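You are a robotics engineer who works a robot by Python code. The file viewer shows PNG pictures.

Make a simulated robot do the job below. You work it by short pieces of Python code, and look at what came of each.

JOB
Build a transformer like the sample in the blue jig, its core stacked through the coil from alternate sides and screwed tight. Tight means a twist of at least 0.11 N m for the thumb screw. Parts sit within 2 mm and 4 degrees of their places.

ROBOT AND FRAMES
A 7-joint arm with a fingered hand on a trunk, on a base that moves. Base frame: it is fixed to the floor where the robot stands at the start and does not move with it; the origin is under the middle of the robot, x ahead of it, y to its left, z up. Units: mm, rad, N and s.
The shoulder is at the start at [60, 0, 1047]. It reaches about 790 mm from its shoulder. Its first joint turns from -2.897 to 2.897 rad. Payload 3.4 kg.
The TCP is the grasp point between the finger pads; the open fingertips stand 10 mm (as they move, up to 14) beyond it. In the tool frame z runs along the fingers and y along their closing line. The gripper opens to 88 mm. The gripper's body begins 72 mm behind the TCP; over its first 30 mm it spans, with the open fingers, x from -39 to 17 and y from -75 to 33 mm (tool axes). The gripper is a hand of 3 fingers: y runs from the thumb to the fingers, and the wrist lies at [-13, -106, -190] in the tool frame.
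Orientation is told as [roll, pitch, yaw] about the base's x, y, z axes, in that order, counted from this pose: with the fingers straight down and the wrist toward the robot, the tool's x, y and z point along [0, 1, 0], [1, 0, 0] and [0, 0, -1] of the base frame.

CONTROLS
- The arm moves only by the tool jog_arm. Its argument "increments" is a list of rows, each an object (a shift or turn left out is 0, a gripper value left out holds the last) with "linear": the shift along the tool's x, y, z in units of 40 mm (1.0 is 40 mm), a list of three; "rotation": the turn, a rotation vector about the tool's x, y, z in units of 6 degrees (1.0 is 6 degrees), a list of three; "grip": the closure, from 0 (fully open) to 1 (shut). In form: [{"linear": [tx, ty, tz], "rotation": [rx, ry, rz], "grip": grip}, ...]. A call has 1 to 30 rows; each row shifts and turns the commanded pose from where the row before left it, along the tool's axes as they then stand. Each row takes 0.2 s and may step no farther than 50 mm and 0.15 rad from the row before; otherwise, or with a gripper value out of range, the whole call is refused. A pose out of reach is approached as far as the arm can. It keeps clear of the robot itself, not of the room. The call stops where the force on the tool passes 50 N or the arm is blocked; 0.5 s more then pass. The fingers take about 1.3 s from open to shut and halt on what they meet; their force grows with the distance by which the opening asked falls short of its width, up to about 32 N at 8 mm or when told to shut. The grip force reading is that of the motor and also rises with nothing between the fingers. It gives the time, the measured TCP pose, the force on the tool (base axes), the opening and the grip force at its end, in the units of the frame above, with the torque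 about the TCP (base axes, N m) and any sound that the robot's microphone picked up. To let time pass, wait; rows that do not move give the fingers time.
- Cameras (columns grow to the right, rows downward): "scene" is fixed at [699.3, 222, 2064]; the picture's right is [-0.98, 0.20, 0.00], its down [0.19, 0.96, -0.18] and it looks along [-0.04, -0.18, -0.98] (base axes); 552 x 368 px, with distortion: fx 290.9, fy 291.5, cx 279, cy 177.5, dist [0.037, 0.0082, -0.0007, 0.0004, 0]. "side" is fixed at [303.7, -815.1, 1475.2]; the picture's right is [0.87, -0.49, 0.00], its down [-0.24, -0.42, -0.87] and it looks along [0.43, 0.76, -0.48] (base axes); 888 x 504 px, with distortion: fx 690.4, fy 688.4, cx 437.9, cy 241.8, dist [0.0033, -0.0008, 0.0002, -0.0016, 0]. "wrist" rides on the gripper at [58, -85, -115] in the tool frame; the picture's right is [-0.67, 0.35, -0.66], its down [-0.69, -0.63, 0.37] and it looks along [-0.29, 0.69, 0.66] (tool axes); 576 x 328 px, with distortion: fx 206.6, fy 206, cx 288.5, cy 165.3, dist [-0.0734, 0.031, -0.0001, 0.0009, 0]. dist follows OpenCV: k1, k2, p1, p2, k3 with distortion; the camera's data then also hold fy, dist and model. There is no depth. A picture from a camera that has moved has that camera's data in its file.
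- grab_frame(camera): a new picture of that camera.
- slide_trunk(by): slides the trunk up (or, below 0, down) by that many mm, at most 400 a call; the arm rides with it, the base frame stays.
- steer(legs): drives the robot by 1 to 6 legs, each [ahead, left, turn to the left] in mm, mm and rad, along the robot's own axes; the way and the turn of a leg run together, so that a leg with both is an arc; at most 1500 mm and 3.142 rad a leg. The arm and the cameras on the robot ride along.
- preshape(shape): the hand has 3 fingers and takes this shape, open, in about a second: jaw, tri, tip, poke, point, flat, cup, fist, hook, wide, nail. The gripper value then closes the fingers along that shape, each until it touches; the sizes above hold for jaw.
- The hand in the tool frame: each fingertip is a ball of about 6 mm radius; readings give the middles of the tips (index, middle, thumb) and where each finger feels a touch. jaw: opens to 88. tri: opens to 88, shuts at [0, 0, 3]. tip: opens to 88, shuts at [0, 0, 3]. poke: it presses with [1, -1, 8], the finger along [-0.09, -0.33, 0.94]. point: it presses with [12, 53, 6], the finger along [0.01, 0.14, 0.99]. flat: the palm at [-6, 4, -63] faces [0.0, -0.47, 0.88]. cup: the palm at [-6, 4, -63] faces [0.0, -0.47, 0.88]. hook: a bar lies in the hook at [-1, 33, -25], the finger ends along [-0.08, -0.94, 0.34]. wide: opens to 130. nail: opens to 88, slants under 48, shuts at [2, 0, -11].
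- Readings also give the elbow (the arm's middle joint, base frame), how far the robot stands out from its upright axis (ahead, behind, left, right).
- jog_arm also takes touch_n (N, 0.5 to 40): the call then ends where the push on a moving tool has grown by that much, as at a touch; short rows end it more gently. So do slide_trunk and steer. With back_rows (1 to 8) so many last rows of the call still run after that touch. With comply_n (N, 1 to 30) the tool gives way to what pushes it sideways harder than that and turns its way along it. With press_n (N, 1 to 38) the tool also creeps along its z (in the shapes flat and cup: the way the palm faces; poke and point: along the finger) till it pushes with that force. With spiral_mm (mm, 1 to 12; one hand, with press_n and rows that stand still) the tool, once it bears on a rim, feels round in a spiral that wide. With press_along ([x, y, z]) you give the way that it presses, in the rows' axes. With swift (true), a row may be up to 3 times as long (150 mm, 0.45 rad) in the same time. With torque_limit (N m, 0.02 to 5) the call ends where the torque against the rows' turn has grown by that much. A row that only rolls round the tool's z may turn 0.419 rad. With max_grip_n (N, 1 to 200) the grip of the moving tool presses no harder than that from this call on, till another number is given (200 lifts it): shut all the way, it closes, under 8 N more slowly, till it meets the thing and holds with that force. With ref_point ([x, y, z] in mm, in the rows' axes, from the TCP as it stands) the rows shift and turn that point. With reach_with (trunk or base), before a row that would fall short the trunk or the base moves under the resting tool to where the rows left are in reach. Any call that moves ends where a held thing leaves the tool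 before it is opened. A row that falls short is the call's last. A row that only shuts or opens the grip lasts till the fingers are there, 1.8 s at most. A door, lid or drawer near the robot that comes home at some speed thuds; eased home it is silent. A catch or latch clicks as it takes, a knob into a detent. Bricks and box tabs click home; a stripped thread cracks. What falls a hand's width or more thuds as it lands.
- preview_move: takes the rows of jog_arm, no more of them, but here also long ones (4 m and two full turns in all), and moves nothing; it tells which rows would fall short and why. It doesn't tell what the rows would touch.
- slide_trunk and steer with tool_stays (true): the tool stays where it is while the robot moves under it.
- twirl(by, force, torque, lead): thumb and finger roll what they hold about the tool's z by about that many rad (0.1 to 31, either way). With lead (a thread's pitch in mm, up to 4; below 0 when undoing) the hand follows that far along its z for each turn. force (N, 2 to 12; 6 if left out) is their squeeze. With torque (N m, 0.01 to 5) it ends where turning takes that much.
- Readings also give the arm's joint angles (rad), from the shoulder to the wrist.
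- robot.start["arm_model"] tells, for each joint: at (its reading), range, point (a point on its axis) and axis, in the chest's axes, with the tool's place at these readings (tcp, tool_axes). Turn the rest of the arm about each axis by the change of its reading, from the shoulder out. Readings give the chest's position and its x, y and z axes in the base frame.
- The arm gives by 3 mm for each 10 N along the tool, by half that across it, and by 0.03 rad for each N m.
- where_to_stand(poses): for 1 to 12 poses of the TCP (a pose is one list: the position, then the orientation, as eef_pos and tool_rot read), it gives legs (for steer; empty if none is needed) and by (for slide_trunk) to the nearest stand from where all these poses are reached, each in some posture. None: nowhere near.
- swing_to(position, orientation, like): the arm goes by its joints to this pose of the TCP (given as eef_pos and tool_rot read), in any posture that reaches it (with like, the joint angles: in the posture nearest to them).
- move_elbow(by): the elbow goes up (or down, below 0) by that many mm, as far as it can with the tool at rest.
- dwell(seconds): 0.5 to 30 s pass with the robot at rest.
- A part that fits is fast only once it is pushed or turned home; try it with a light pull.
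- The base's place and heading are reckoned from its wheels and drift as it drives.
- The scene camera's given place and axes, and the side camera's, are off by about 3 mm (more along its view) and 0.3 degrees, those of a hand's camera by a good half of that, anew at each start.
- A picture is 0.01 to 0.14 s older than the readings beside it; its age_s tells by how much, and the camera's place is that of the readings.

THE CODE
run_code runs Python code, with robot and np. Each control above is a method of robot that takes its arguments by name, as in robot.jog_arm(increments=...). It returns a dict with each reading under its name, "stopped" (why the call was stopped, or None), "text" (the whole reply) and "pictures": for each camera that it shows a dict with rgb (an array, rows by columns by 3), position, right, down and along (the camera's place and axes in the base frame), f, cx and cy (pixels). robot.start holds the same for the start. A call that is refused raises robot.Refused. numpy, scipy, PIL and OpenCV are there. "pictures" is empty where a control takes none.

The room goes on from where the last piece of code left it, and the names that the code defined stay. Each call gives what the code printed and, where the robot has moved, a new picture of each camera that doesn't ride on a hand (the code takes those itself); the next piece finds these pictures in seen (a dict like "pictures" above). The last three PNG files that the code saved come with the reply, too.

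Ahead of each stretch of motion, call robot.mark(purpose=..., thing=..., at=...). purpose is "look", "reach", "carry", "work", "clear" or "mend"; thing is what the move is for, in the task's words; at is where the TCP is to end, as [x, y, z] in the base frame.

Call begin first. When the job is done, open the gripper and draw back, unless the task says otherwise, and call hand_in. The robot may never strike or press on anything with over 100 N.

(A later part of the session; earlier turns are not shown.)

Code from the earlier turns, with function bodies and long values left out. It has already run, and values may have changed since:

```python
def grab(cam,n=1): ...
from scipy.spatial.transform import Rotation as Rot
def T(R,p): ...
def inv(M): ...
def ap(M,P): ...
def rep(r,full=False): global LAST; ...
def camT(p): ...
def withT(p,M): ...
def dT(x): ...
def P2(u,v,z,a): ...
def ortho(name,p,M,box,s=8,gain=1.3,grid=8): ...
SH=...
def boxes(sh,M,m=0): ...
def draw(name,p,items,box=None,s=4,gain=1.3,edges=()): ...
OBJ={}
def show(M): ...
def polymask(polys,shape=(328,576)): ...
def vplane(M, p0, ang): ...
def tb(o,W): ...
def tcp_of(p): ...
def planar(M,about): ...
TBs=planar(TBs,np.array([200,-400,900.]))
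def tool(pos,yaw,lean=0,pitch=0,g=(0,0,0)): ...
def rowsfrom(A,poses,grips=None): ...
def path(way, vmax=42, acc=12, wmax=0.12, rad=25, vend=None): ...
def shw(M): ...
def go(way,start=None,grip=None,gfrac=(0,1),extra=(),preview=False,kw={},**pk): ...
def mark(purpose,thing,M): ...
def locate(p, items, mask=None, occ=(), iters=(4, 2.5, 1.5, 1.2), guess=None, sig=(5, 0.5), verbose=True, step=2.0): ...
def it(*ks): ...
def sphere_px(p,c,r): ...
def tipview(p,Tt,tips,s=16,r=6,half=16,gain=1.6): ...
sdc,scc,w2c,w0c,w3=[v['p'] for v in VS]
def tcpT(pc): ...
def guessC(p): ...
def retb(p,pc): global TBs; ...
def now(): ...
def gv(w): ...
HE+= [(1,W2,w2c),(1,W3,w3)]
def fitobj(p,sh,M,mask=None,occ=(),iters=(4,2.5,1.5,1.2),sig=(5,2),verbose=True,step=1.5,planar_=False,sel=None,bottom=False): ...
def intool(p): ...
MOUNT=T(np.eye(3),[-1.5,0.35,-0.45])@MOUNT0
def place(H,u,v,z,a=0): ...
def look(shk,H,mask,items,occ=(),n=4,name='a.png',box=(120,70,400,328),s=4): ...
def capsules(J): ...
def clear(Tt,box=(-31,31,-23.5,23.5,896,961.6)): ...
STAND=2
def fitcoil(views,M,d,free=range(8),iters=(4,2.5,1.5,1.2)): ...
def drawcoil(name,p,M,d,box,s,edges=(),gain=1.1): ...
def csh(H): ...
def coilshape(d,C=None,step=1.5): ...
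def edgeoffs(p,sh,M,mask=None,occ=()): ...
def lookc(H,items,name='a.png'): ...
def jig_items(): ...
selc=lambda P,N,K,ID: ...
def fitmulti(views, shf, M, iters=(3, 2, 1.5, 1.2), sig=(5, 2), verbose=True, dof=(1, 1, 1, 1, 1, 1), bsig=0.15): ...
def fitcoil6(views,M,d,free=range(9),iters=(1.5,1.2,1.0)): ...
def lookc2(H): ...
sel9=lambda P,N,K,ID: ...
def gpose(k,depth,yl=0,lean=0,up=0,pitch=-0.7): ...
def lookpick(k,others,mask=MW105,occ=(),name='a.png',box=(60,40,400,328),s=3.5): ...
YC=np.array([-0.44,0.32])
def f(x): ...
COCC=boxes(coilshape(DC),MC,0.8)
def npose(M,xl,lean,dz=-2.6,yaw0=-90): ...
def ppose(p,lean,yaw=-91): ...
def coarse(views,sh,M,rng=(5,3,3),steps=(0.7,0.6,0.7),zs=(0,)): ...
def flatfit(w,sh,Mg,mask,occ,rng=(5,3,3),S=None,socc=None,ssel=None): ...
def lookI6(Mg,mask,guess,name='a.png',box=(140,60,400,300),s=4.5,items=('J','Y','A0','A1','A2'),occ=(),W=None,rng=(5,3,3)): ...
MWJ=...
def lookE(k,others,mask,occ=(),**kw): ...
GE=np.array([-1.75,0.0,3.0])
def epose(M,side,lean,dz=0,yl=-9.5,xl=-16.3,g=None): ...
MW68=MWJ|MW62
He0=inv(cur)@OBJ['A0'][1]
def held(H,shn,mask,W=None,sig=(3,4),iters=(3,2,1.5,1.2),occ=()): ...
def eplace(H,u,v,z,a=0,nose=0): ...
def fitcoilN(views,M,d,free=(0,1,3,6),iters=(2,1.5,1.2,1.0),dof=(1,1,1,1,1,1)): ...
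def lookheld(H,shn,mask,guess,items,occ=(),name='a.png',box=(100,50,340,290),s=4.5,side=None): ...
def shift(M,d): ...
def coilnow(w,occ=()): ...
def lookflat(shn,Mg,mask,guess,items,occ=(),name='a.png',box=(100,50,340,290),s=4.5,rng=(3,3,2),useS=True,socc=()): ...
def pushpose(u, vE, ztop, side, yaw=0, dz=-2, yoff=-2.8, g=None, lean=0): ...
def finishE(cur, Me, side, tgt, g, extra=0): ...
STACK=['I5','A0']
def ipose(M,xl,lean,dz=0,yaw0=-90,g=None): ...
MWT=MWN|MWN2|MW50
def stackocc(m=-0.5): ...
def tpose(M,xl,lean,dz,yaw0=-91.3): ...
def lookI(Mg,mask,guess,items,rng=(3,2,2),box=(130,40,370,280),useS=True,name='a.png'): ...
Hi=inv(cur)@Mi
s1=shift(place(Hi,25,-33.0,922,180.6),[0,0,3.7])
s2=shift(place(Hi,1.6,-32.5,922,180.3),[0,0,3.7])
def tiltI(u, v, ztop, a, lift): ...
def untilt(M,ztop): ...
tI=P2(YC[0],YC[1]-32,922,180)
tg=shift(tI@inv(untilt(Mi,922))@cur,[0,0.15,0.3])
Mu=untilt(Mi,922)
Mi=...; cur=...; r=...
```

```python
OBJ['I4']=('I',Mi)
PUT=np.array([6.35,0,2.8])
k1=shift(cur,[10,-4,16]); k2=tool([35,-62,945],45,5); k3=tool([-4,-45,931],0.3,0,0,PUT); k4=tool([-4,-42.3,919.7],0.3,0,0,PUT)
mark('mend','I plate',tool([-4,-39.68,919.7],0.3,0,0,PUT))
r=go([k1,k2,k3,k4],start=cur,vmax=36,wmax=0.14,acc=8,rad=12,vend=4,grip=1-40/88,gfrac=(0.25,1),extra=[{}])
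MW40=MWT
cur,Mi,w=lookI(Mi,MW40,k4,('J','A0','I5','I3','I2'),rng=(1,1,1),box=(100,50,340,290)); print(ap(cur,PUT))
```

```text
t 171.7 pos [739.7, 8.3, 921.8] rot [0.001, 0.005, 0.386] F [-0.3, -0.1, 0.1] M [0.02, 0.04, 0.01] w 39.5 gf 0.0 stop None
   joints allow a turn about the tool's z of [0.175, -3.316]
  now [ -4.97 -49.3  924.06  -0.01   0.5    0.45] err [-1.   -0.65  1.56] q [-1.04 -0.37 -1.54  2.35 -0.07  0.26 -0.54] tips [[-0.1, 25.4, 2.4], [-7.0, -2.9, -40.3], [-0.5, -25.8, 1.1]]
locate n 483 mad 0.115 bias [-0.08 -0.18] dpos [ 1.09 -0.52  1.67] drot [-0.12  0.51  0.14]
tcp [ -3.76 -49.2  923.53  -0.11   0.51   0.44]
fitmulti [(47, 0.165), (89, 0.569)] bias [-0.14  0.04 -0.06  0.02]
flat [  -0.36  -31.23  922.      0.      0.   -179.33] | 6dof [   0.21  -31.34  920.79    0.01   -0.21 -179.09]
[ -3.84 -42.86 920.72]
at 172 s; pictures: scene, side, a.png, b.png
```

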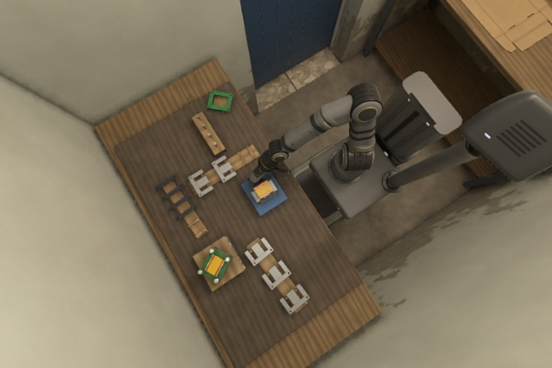

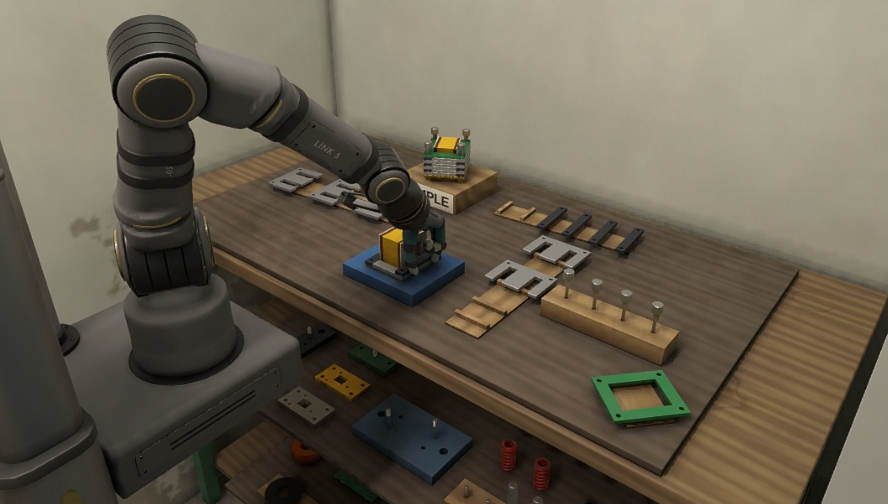

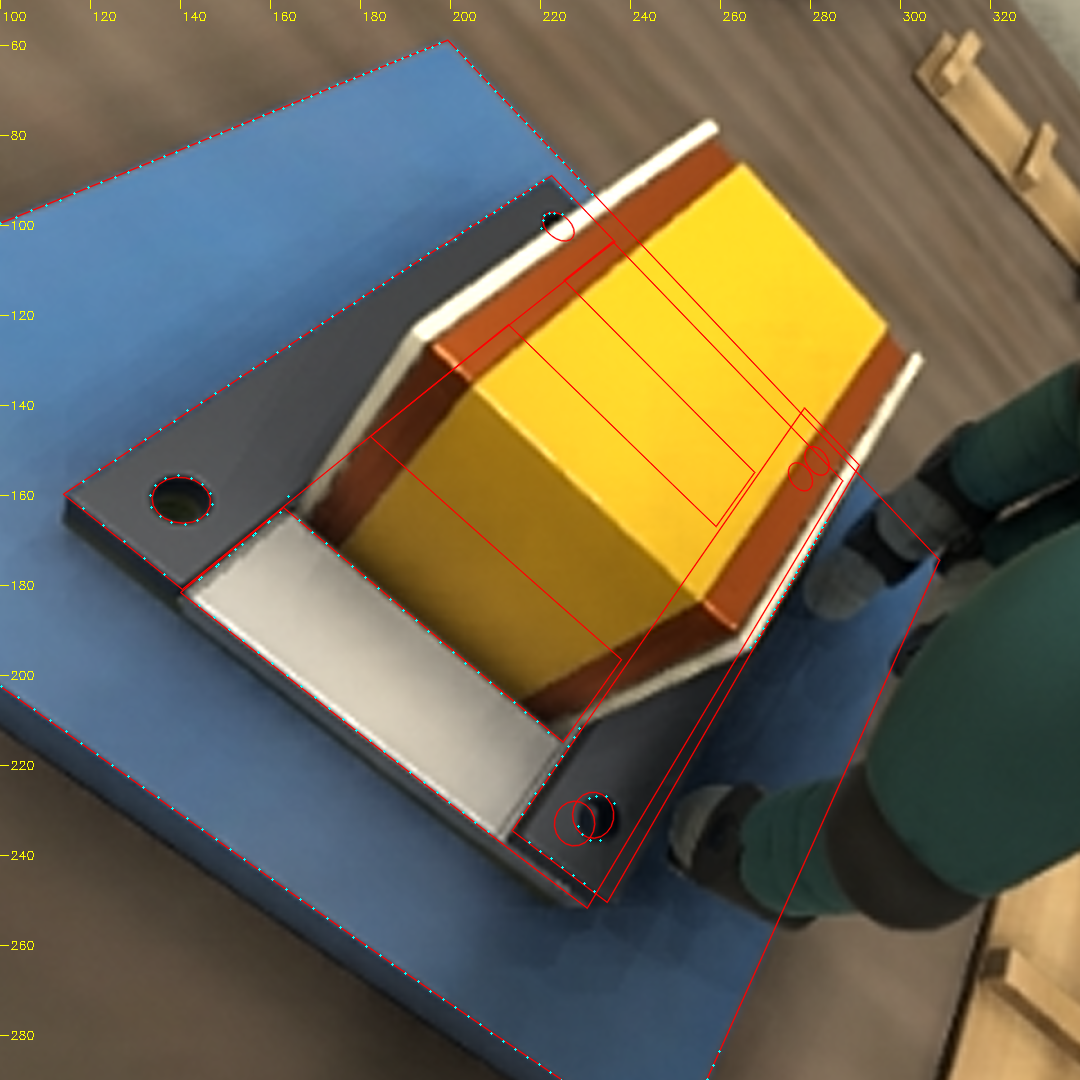

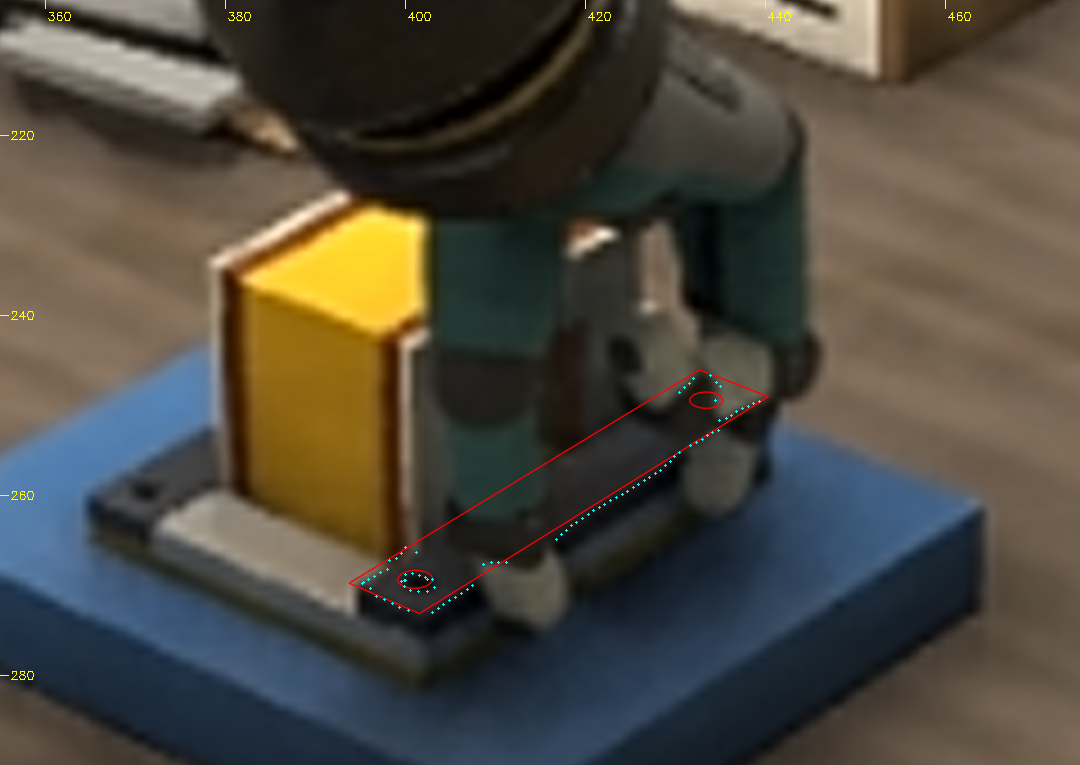

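```python
tg=tool([-4,-39.6,919.3],0.3,0,0,PUT)
m=shift(cur,[0,0.8,-1.4])
r=robot.jog_arm(increments=rowsfrom(cur,[m]+path([m,tg],acc=0.8))+[{}]); rep(r)
def edgefit(w,shn,Mg,mask,occ,S=None,socc=None,iters=(1.5,1.2,1.0)):
    vs=[(w,mask,occ,1,None)]+([(S,None,occ if socc is None else socc,1,None)] if S is not None else [])
    M,Es=fitmulti(vs,SH[shn],Mg,iters=iters,dof=(1,1,0,0,0,1),sig=(1,0.7)); print('fit',show(M)); return M,Es
def loc(mask,guess,items,occ=(),iters=(4,2.5,1.5,1.2),sig=(3,0.5),n=5):
    W=grab('wrist',n)
    w,Es=locate(W,it(*items),mask,occ=COCC+stackocc()+list(occ),guess=guess@MOUNT,sig=sig,iters=iters); c=retb(W,w); HE.append((STAND,W,w)); print('tcp',shw(c)); return c,w,Es
cur,w,Es=loc(MW40,tg,('J','A0','I5','I3','I2'),boxes(SH['I'],tI,2)); print(ap(cur,PUT))
COCC2=[(P2(-0.7,0,961.5,0),(-32,32,-24.8,24.8,-65,0))]
Mi,E=edgefit(w,'I',tI,MW40,COCC2)
draw('a.png',w,[(SH['I'],Mi)]+it('A0','I5'),(180,150,300,270),9,edges=E)
ortho('b.png',w,P2(0,0,922,0),(-56,-48,-20,-12),20,grid=4)
```

```text
t 173.0 pos [737.8, 11.1, 920.2] rot [0.002, -0.003, 0.377] F [-0.3, -0.5, 0.8] M [-0.02, -0.01, -0.01] w 39.3 gf 0.0 stop None
   joints allow a turn about the tool's z of [0.175, -3.316]
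locate n 487 mad 0.105 bias [-0.09 -0.18] dpos [-0.39 -0.01 -0.77] drot [-0.04 -0.21 -0.31]
tcp [ -4.25 -46.5  921.67  -0.04  -0.21  -0.01]
[ -4.24 -40.16 918.87]
fitmulti [(31, 0.118)] bias [-0.2 -0.2]
fit [  -0.34  -31.76  922.      0.      0.   -179.66]
at 173 s; pictures: scene, side, a.png, b.png
```

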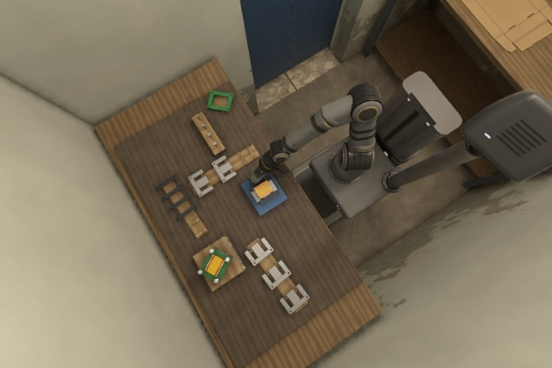

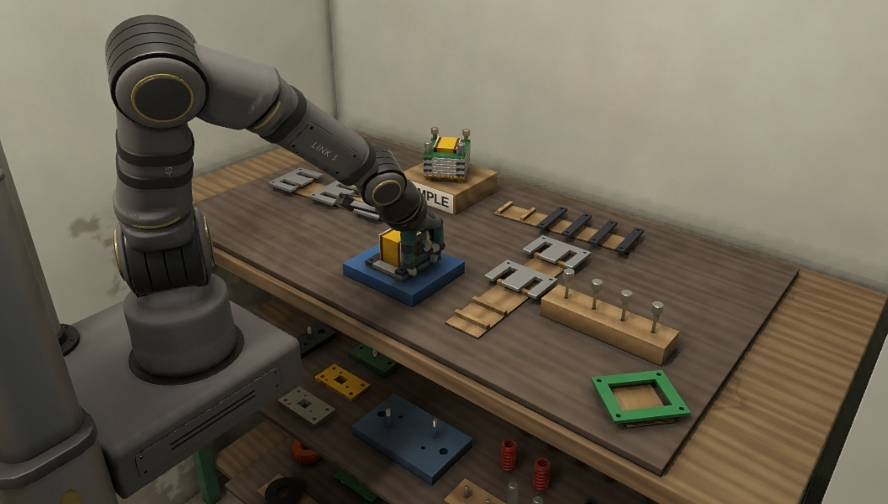

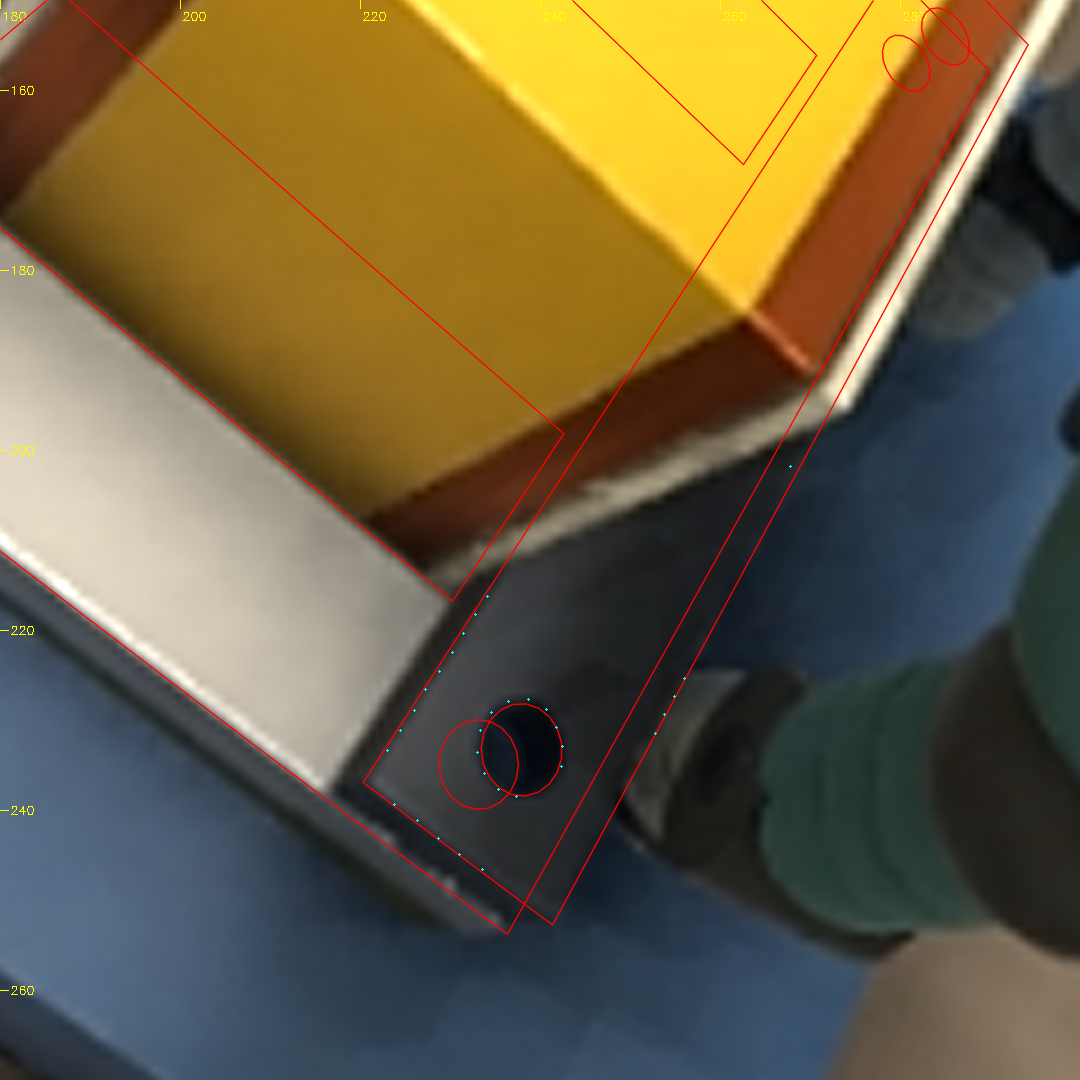

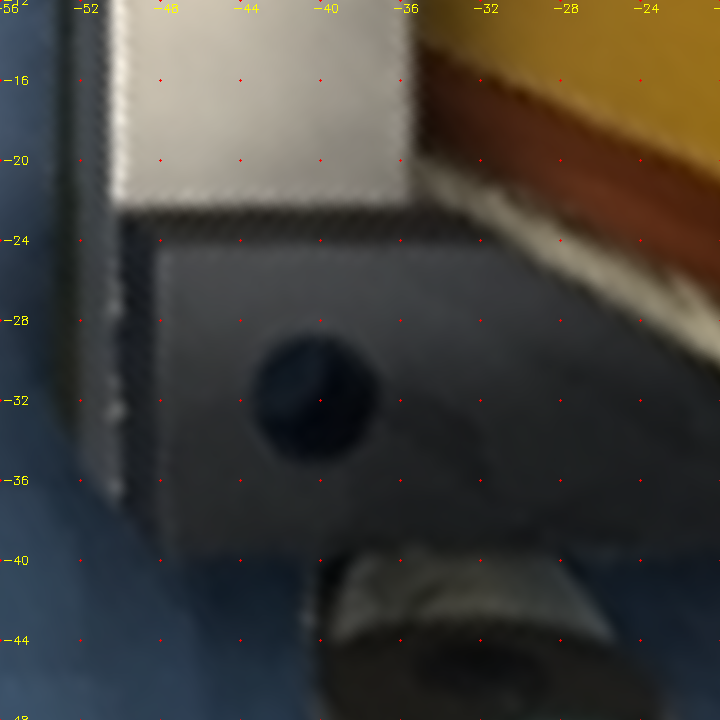

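```python
OBJ['I4']=('I',P2(-0.36,-31.95,922,180.0)); STACK.append('I4')
hov=epose(OBJ['B2'][1],-1,8,20,yl=-10.3,xl=-16.4); print(shw(hov))
c1=shift(cur,[2,-10,10]); c2=tool([45,-55,990],1,0); c3=tool([85,120,985],3,-3); c4=shift(hov,[0,-25,25])
mark('reach','E plate',epose(OBJ['B2'][1],-1,8,0,yl=-10.3,xl=-16.4))
r=go([c1,c2,c3,c4,hov],start=cur,vmax=46,wmax=0.14,acc=11,rad=22,vend=7)
r=robot.preshape(shape='jaw'); rep(r)
w,cur=lookE('B2',(),MWJ,box=(180,120,380,320),s=5)
S=withT(grab('side',6),camT(sdc))
for k in ('I4','A0'):
    M,E=edgefit(S,OBJ[k][0],OBJ[k][1],None,COCC2+[b for kk in STACK if kk!=k for b in boxes(SH[OBJ[kk][0]],OBJ[kk][1],-0.3)])
draw('b.png',S,it('I4','A0','I5'),(355,215,455,290),10)
```

```text
[103.45 408.35 920.45  -8.     0.     5.7 ]
t 177.2 pos [670.4, 474.9, 922.3] rot [-0.135, -0.001, 0.48] F [-0.7, 0.6, -0.6] M [0.0, 0.02, 0.03] w 39.3 gf 0.1 stop None
   joints allow a turn about the tool's z of [1.047, -1.92]
  now [103.89 408.18 923.04  -7.8    0.06   5.83] err [ 0.44 -0.17  2.59] q [-1.31  0.78 -0.81  1.48  0.07  0.6   0.6 ] tips [[-0.1, 25.4, 2.4], [-7.0, -2.9, -40.3], [-0.5, -25.8, 1.1]]
t 178.1 pos [670.4, 474.8, 922.4] rot [-0.135, -0.001, 0.48] F [0.0, 0.5, -0.1] M [0.0, 0.0, 0.02] w 80.2 gf 0.1 stop None
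locate n 163 mad 0.1 bias [ 0.03 -0.01] dpos [-0.77  2.21  0.37] drot [-0.26  0.26 -0.1 ]
fit n 210 mad 0.095 bias [ 0.02 -0.01] sd [   0.04    0.04 1000.    570.    570.      0.07]
B2 moved [ 0. -0.  0.  0.  0. -0.] tcp [102.48 409.59 923.39  -8.04   0.35   5.76]
fitmulti [(118, 0.059)] bias [-0.06  0.13]
fit [  -0.89  -32.12  922.      0.      0.   -179.96]
fitmulti [(94, 0.213)] bias [-0.06  0.  ]
fit [ -0.74   0.97 916.     0.     0.     0.76]
at 178 s; pictures: scene, side, a.png, b.png
```

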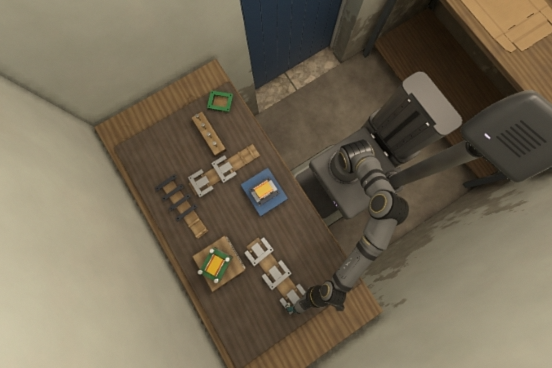

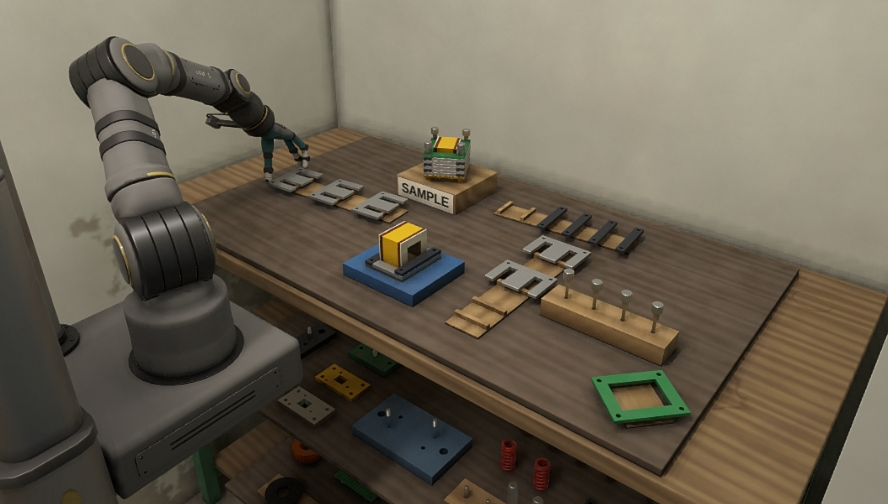

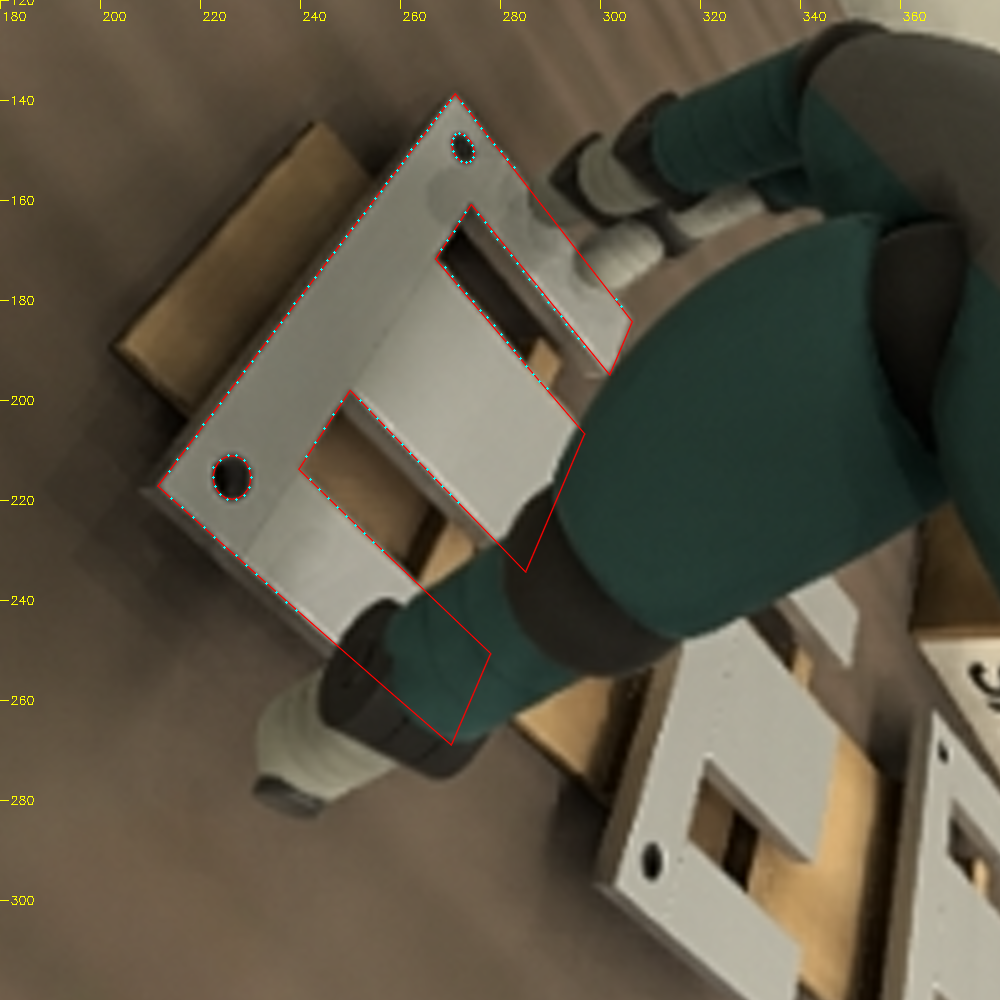

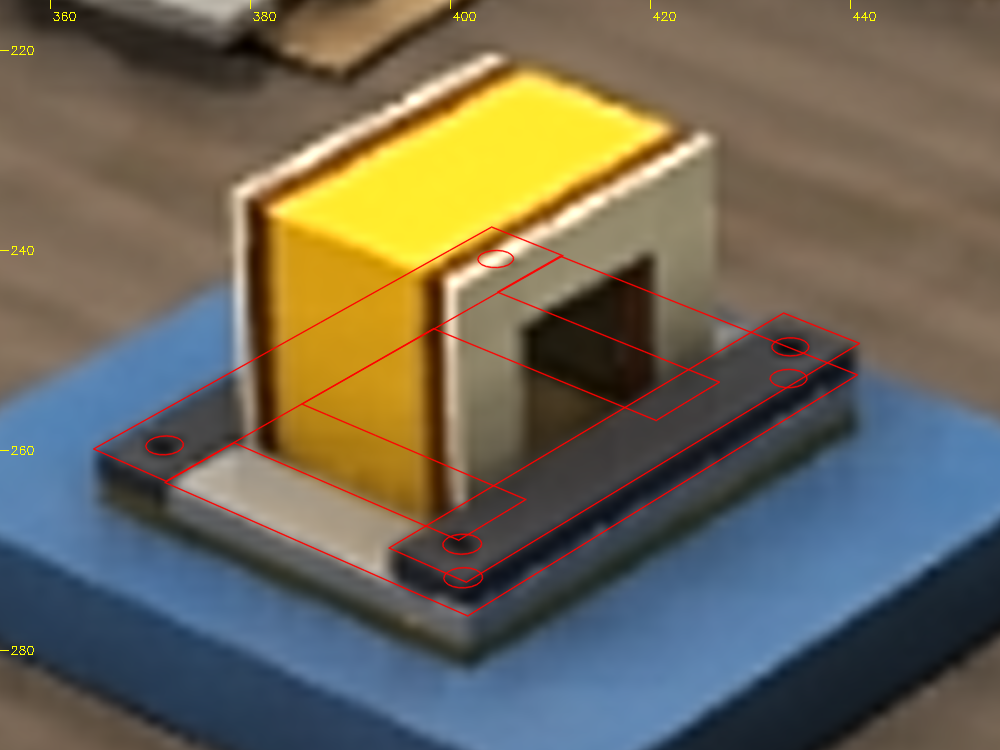

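```python
w,cur=lookE('B2',('B1','B0'),MWJ,name=None)
def enterE(k,side,others,dz=0.0,yl=-10.3):
    global cur,w,r
    Me=OBJ[k][1]; gp=epose(Me,side,8,dz,yl=yl,xl=-16.4); mid=shift(gp,[0,0,10.5])
    ps=path([cur,mid],acc=2.0)+[mid]+path([mid,gp],acc=2.0)
    r=robot.jog_arm(increments=rowsfrom(cur,ps,[1-68/88]*len(ps))+[{}],touch_n=5); rep(r)
    w,cur=lookE(k,others,MW68,box=(180,120,360,300),s=5.5)
    D=inv(OBJ[k][1])@cur; print('tips',ap(D,np.array(r['fingertips'])),'centre',ap(D,GE)); return gp
gp=enterE('B2',-1,('B1','B0'))
```

```text
locate n 467 mad 0.122 bias [0.01 0.01] dpos [ 0.36 -0.25 -0.47] drot [-0.05  0.08  0.06]
fit n 208 mad 0.101 bias [ 0. -0.] sd [   0.04    0.04 1000.    570.    570.      0.07]
B2 moved [ 0.01  0.    0.    0.    0.   -0.04] tcp [102.76 409.36 922.84  -7.84   0.15   5.82]
t 180.7 pos [671.2, 473.4, 900.2] rot [-0.142, -0.006, 0.472] F [-0.3, 0.1, 0.1] M [0.0, 0.0, 0.0] w 70.1 gf 0.0 stop None
   joints allow a turn about the tool's z of [1.047, -1.92]
locate n 428 mad 0.106 bias [-0.    0.01] dpos [ 1.13 -0.54  0.06] drot [ 0.03 -0.1   0.06]
fit n 144 mad 0.079 bias [-0.06 -0.  ] sd [   0.05    0.04 1000.    570.    570.      0.07]
B2 moved [ 0.01 -0.02  0.    0.    0.   -0.01] tcp [103.34 407.53 900.19  -8.17  -0.28   5.36]
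tips [[-23.76 -15.75  -5.2 ]
 [-23.68  -1.88  -2.6 ]
 [ 57.87 -11.45  -3.21]] centre [16.58 -9.44 -3.25]
at 181 s; pictures: scene, side, a.png
```

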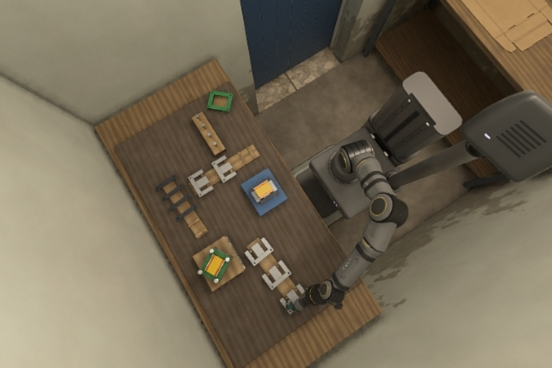

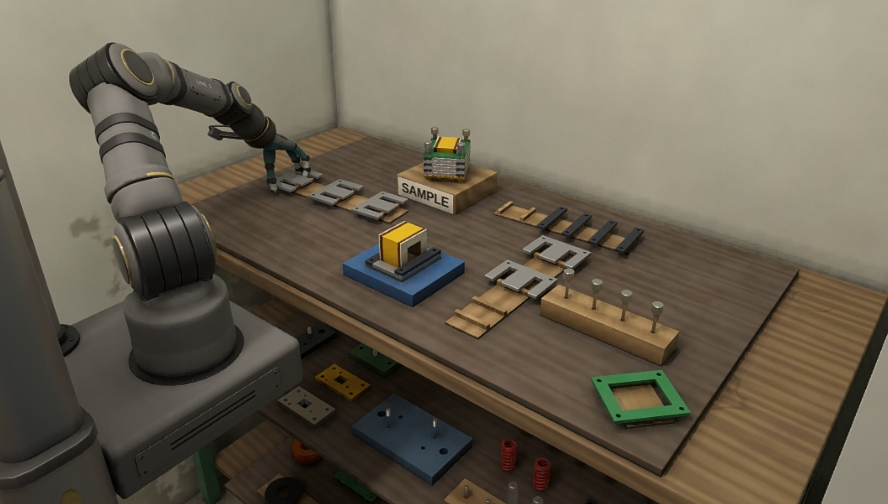

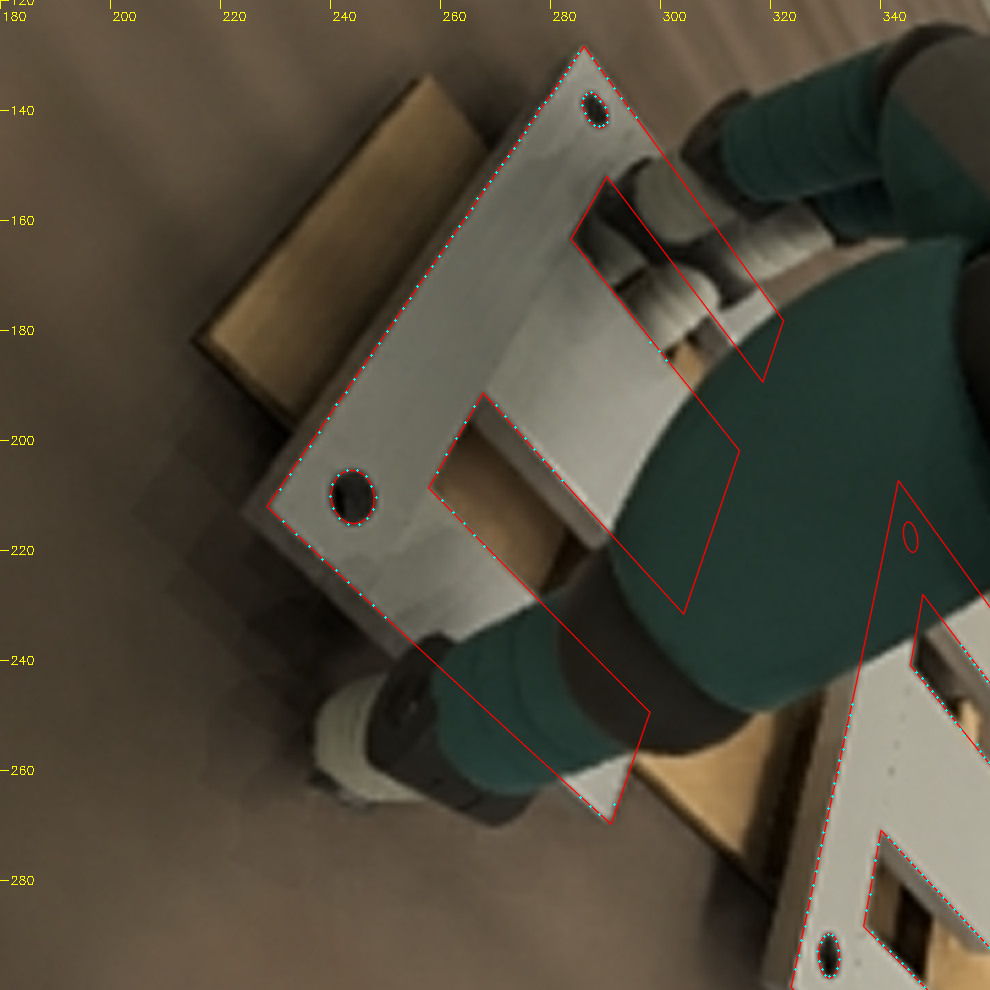

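```python
def closeE(k,side,others,yl=-10.7,dz=0.0):
    global cur,w,r,He0
    gp=epose(OBJ[k][1],side,8,dz,yl=yl,xl=-16.4); print('corr',gp[:3,3]-cur[:3,3])
    r=robot.jog_arm(increments=rowsfrom(cur,[gp])+[{},{'grip':1},{},{}],max_grip_n=14); rep(r)
    W=grab('wrist',5)
    w,Es=locate(W,it(k,*others),MW68,occ=COCC,guess=gp@MOUNT,sig=(1.5,0.4),iters=(2.5,1.5,1.2)); cur=retb(W,w)
    M,E=fitobj(w,SH['E'],OBJ[k][1],MW68,planar_=True,iters=(2,1.2),verbose=False); print('moved',show(inv(OBJ[k][1])@M)); OBJ[k]=('E',M)
    D=inv(M)@cur; print('centre',ap(D,GE),'touch',[None if t is None else ap(D,t) for t in r['touch']]); He0=inv(cur)@M
closeE('B2',-1,('B1','B0'))
```

```text
corr [0.06 1.26 0.26]
t 182.6 pos [672.0, 474.8, 899.5] rot [-0.137, 0.0, 0.48] F [0.5, 0.8, -0.6] M [0.01, -0.01, 0.0] w 60.3 gf 13.4 stop None
   mean force [0.75, -0.49, 0.25]
   touch [[4.6, 32.0, 2.9], [-8.8, 31.3, 3.3], [0.2, -31.9, 2.9]]
   joints allow a turn about the tool's z of [1.047, -1.92]
locate n 427 mad 0.148 bias [-0.01  0.03] dpos [1.23 0.1  0.07] drot [ 0.11 -0.02 -0.09]
moved [ 0.07 -0.06  0.    0.    0.    0.12]
centre [ 15.13 -10.73  -3.02] touch [array([-16.9 , -16.91,  -3.78]), array([-16.15,  -3.59,  -2.33]), array([ 47.02, -12.8 ,  -3.21])]
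at 183 s; pictures: scene, side
```

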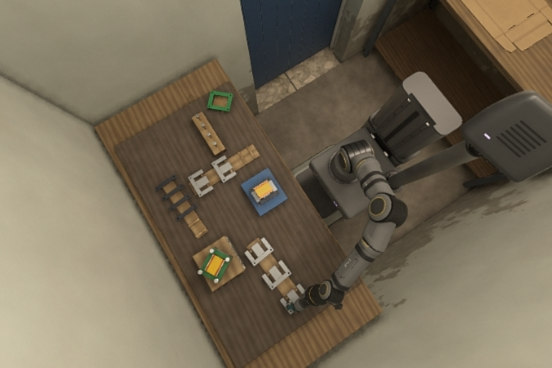

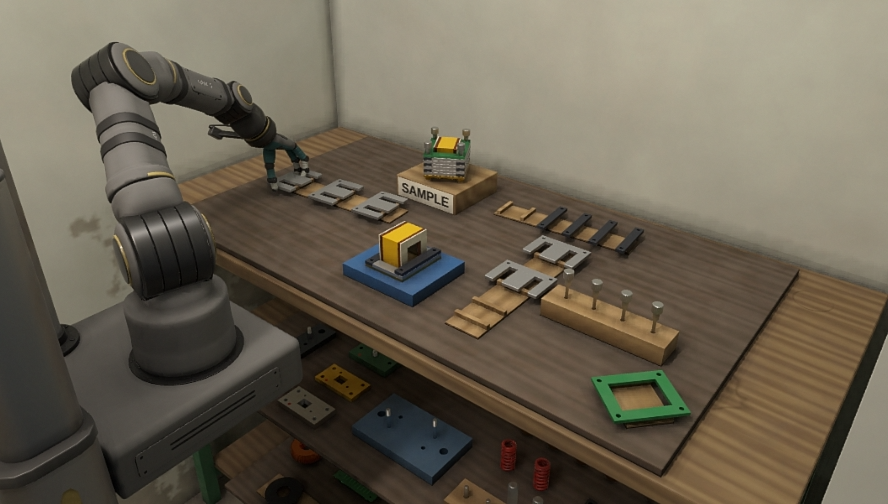

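```python
print(r['robot x, y, heading'],r['stands out'],r['chest position']); print(ap(inv(TBs),np.array(r['chest position'])), np.degrees(np.arctan2(TBs[1,0],TBs[0,0])))
He=He0
up=shift(cur,[0,0,24]); t1=eplace(He,-6,312,934,180,0)
mark('carry','E plate',eplace(He,YC[0],27,925,180))
r=go([up,t1],start=cur,vmax=28,acc=6,rad=14)
He2,E,W=held(He,'E',MW68)
draw('a.png',intool(W),[(SH['E'],He2)],(180,120,360,300),5.5,edges=[E])
```

```text
[318.2, -6.2, 0.377] [567.0, 269.0, 402.0, 266.0] [318.5, -6.7, 1046.6]
[-403.35   93.93 1047.94] 21.927581480755812
t 185.2 pos [587.0, 348.4, 933.2] rot [-0.137, 0.0, 0.384] F [-0.2, 0.8, -2.1] M [0.03, 0.02, -0.01] w 60.5 gf 13.6 stop None
   touch [[4.5, 31.4, 2.1], [-8.9, 31.4, 2.6], [-0.1, -33.1, 3.1]]
   joints allow a turn about the tool's z of [0.0, -0.524]
  now [-22.26 323.82 934.59  -7.93   0.21  -0.06] err [-1.14 -1.05  0.88] q [-2.07  0.48 -1.37  2.15 -0.15  0.5   0.89] tips [[4.9, 35.5, 3.5], [-8.7, 34.2, 2.8], [-0.2, -35.9, 2.6]]
fit n 150 mad 0.107 bias [-0.04 -0.01] sd [0.25 0.17 0.24 0.23 0.18 0.1 ]
in hand [-0.21  0.01 -0.78  0.27  0.05  0.05]
at 185 s; pictures: scene, side, a.png
```

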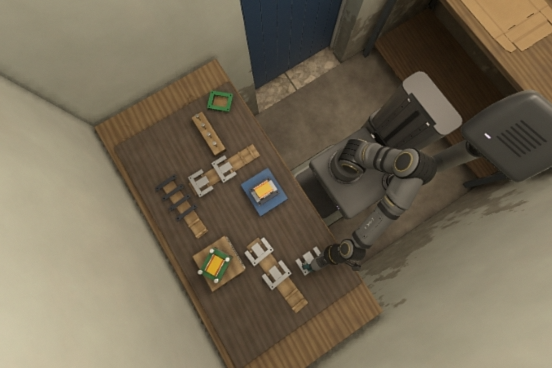

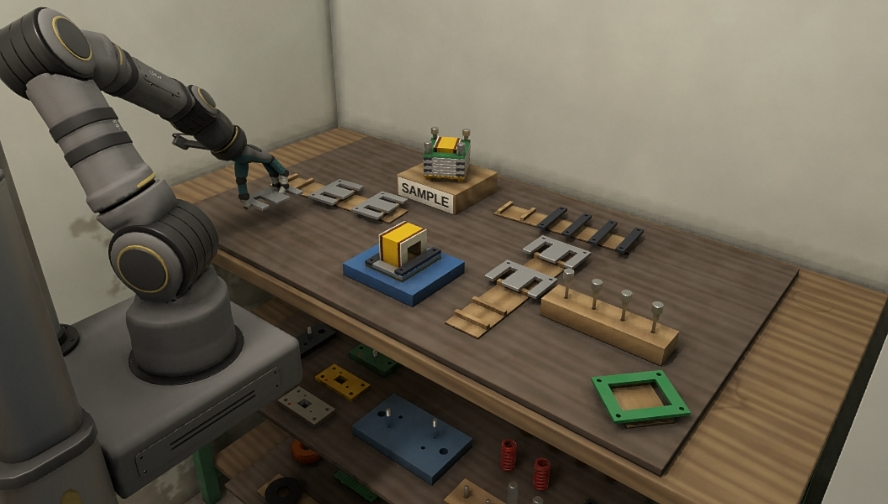

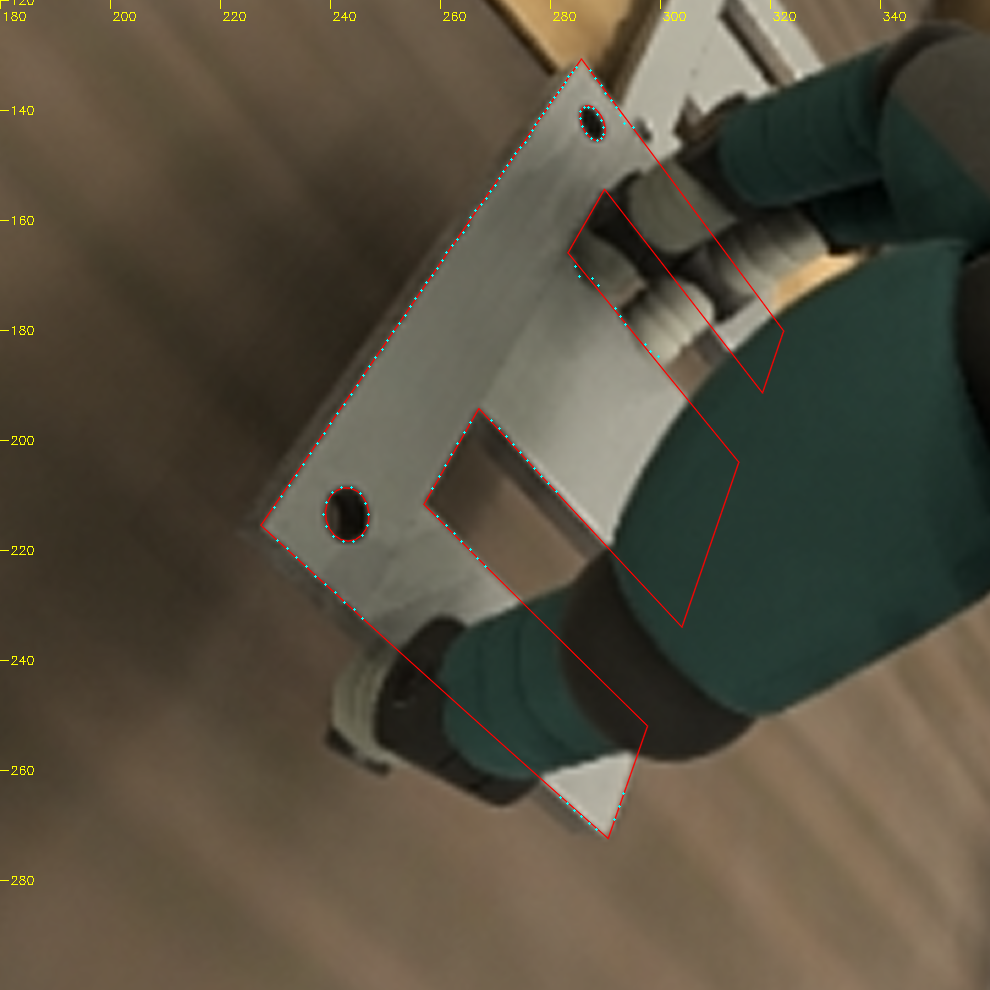

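```python
He=He2
mark('carry','E plate',shift(t1,[9,-235,0]))
r=robot.steer(legs=[[9,-235,0]]); rep(r); print(r['robot x, y, heading'],r['chest position'])
STAND=3
W=grab('wrist',5); g=now(); print(shw(g))
He2,E,W=held(He,'E',MW68,W=W)
w,Es=locate(W,it('J','I5','A0','I4'),MW68,occ=COCC+stackocc()+boxes(SH['E'],g@He2,3),guess=g@MOUNT,sig=(10,1),iters=(12,8,6,4,2.5,1.5,1.2)); print(shw(tcpT(w)))
draw('a.png',w,it('J','I5','A0','I4')+[(SH['E'],tcpT(w)@He2)],(180,60,440,328),4,edges=Es)
```

```text
t 187.7 pos [680.0, 134.0, 931.9] rot [-0.137, 0.002, 0.384] F [0.2, 0.3, -2.2] M [0.0, 0.03, 0.01] w 60.5 gf 14.2 stop None
   touch [[4.6, 31.0, 3.1], [-9.2, 31.5, 2.7], [0.0, -32.4, 2.9]]
[412.8, -219.3, 0.378] [411.4, -221.3, 1047.3]
[-16.76  91.43 933.68  -7.89   0.18  -0.13]
fit n 151 mad 0.13 bias [-0.01  0.01] sd [0.27 0.18 0.26 0.25 0.19 0.1 ]
in hand [-0.02  0.01  0.03  0.17 -0.03  0.01]
locate n 154 mad 0.222 bias [-0.13  0.2 ] dpos [ 2.27 -2.59 -6.92] drot [-1.58 -1.22  0.06]
[-12.18  86.02 930.62  -9.47  -1.04  -0.06]
at 188 s; pictures: scene, side, a.png
```

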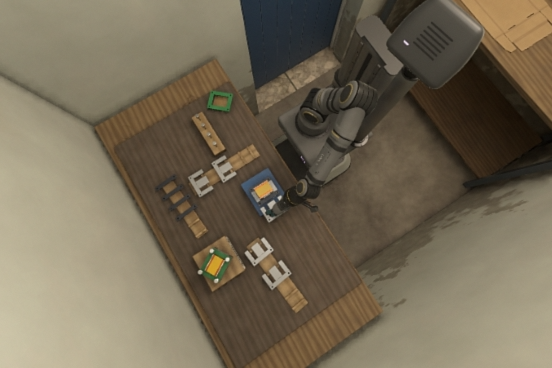

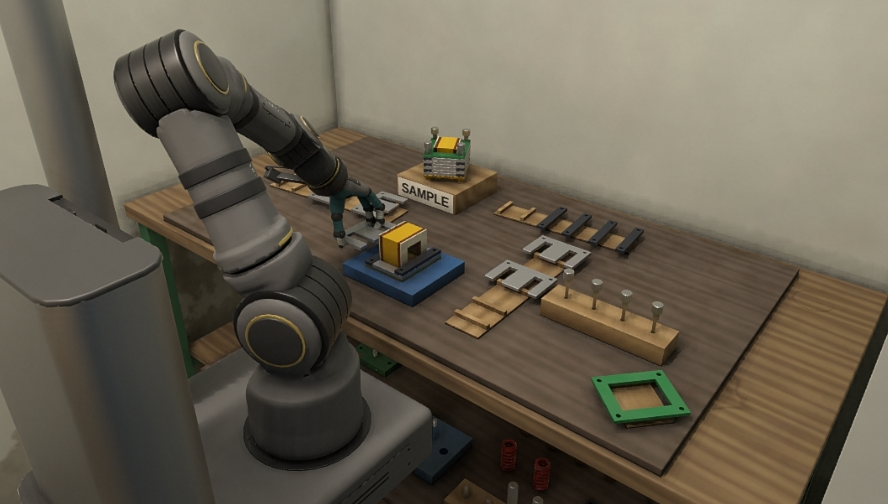

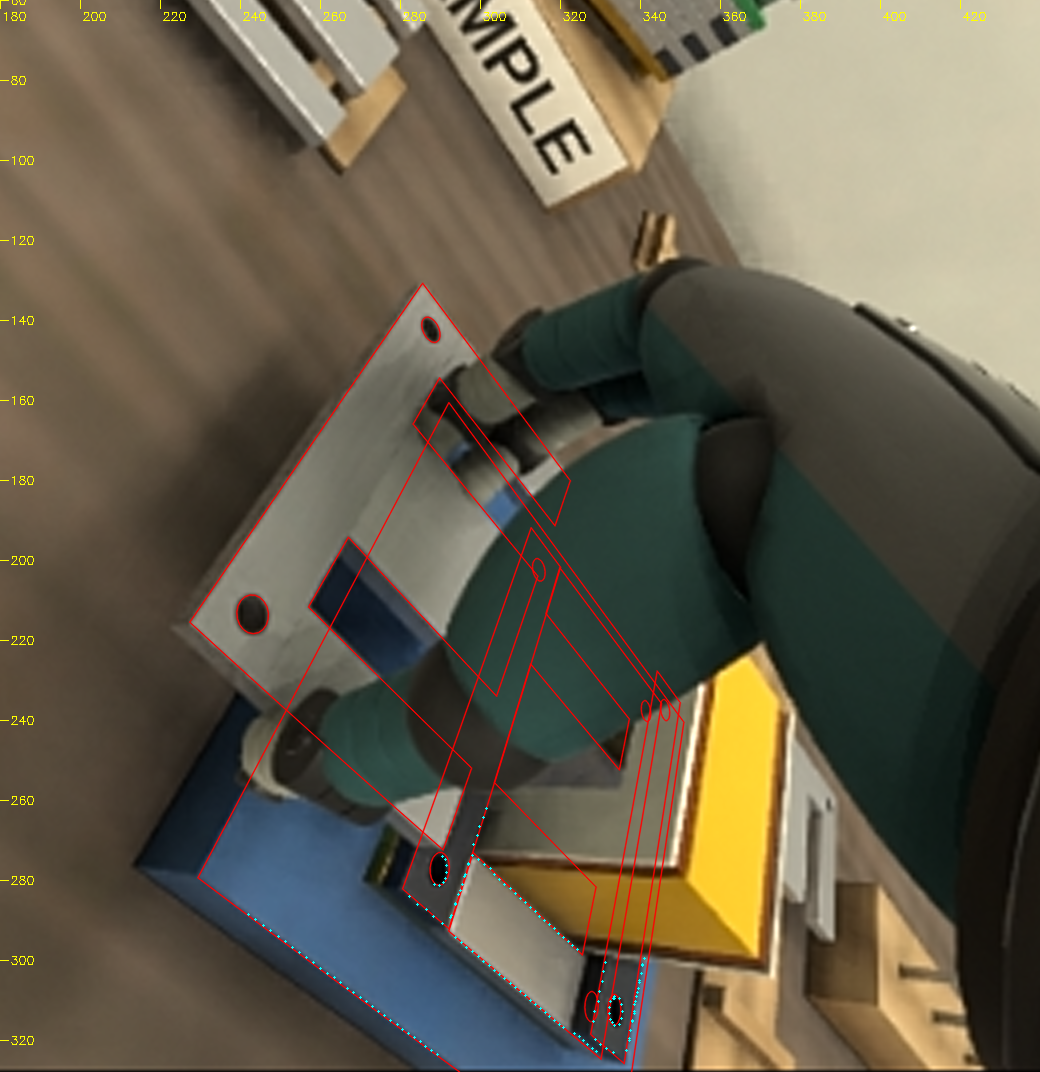

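```python
MWE=polymask([[(278,165),(296,148),(305,136),(335,124),(352,120),(395,132),(455,168),(490,150),(576,125),(576,328),(414,328),(412,292),(371,226),(313,255),(281,258),(272,270),(240,264),(236,244),(258,228),(280,222),(290,200),(305,180),(292,186)]])
w,Es=locate(W,it('J','I5','A0','I4','B0','B1'),MWE,occ=COCC+stackocc()+boxes(SH['E'],g@He2,1.5),guess=shift(g,[2,-2,0])@MOUNT,sig=(5,0.25),iters=(6,4,2.5,1.5,1.2)); print(shw(tcpT(w)))
cur=retb(W,w); print(show(cur@He2))
S=withT(grab('side',6),camT(sdc))
M2,E2=fitmulti([(S,None,COCC,1,None)],SH['E'],cur@He2,iters=(2.5,1.5,1.2),dof=(1,1,0,0,0,1)); print(show(M2))
draw('a.png',w,it('J','I5','A0','I4','B0','B1')+[(SH['E'],cur@He2)],(140,0,440,328),3.3,edges=Es)
draw('b.png',S,[(SH['E'],M2)],(315,190,435,280),9,edges=E2)
print(ap(inv(TBs),np.array(r['chest position'])))
```

```text
locate n 423 mad 0.146 bias [0.08 0.12] dpos [ 1.58 -1.85  0.7 ] drot [0.01 0.12 0.34]
[-12.97  88.1  934.2   -7.88   0.3    0.21]
[   2.48   75.32  933.64    0.43   -0.32 -179.52]
fitmulti [(250, 0.166)] bias [ 0.03 -0.12]
[   2.44   74.89  933.64    0.43   -0.31 -179.82]
[-392.14 -145.41 1049.16]
at 188 s; pictures: a.png, b.png
```

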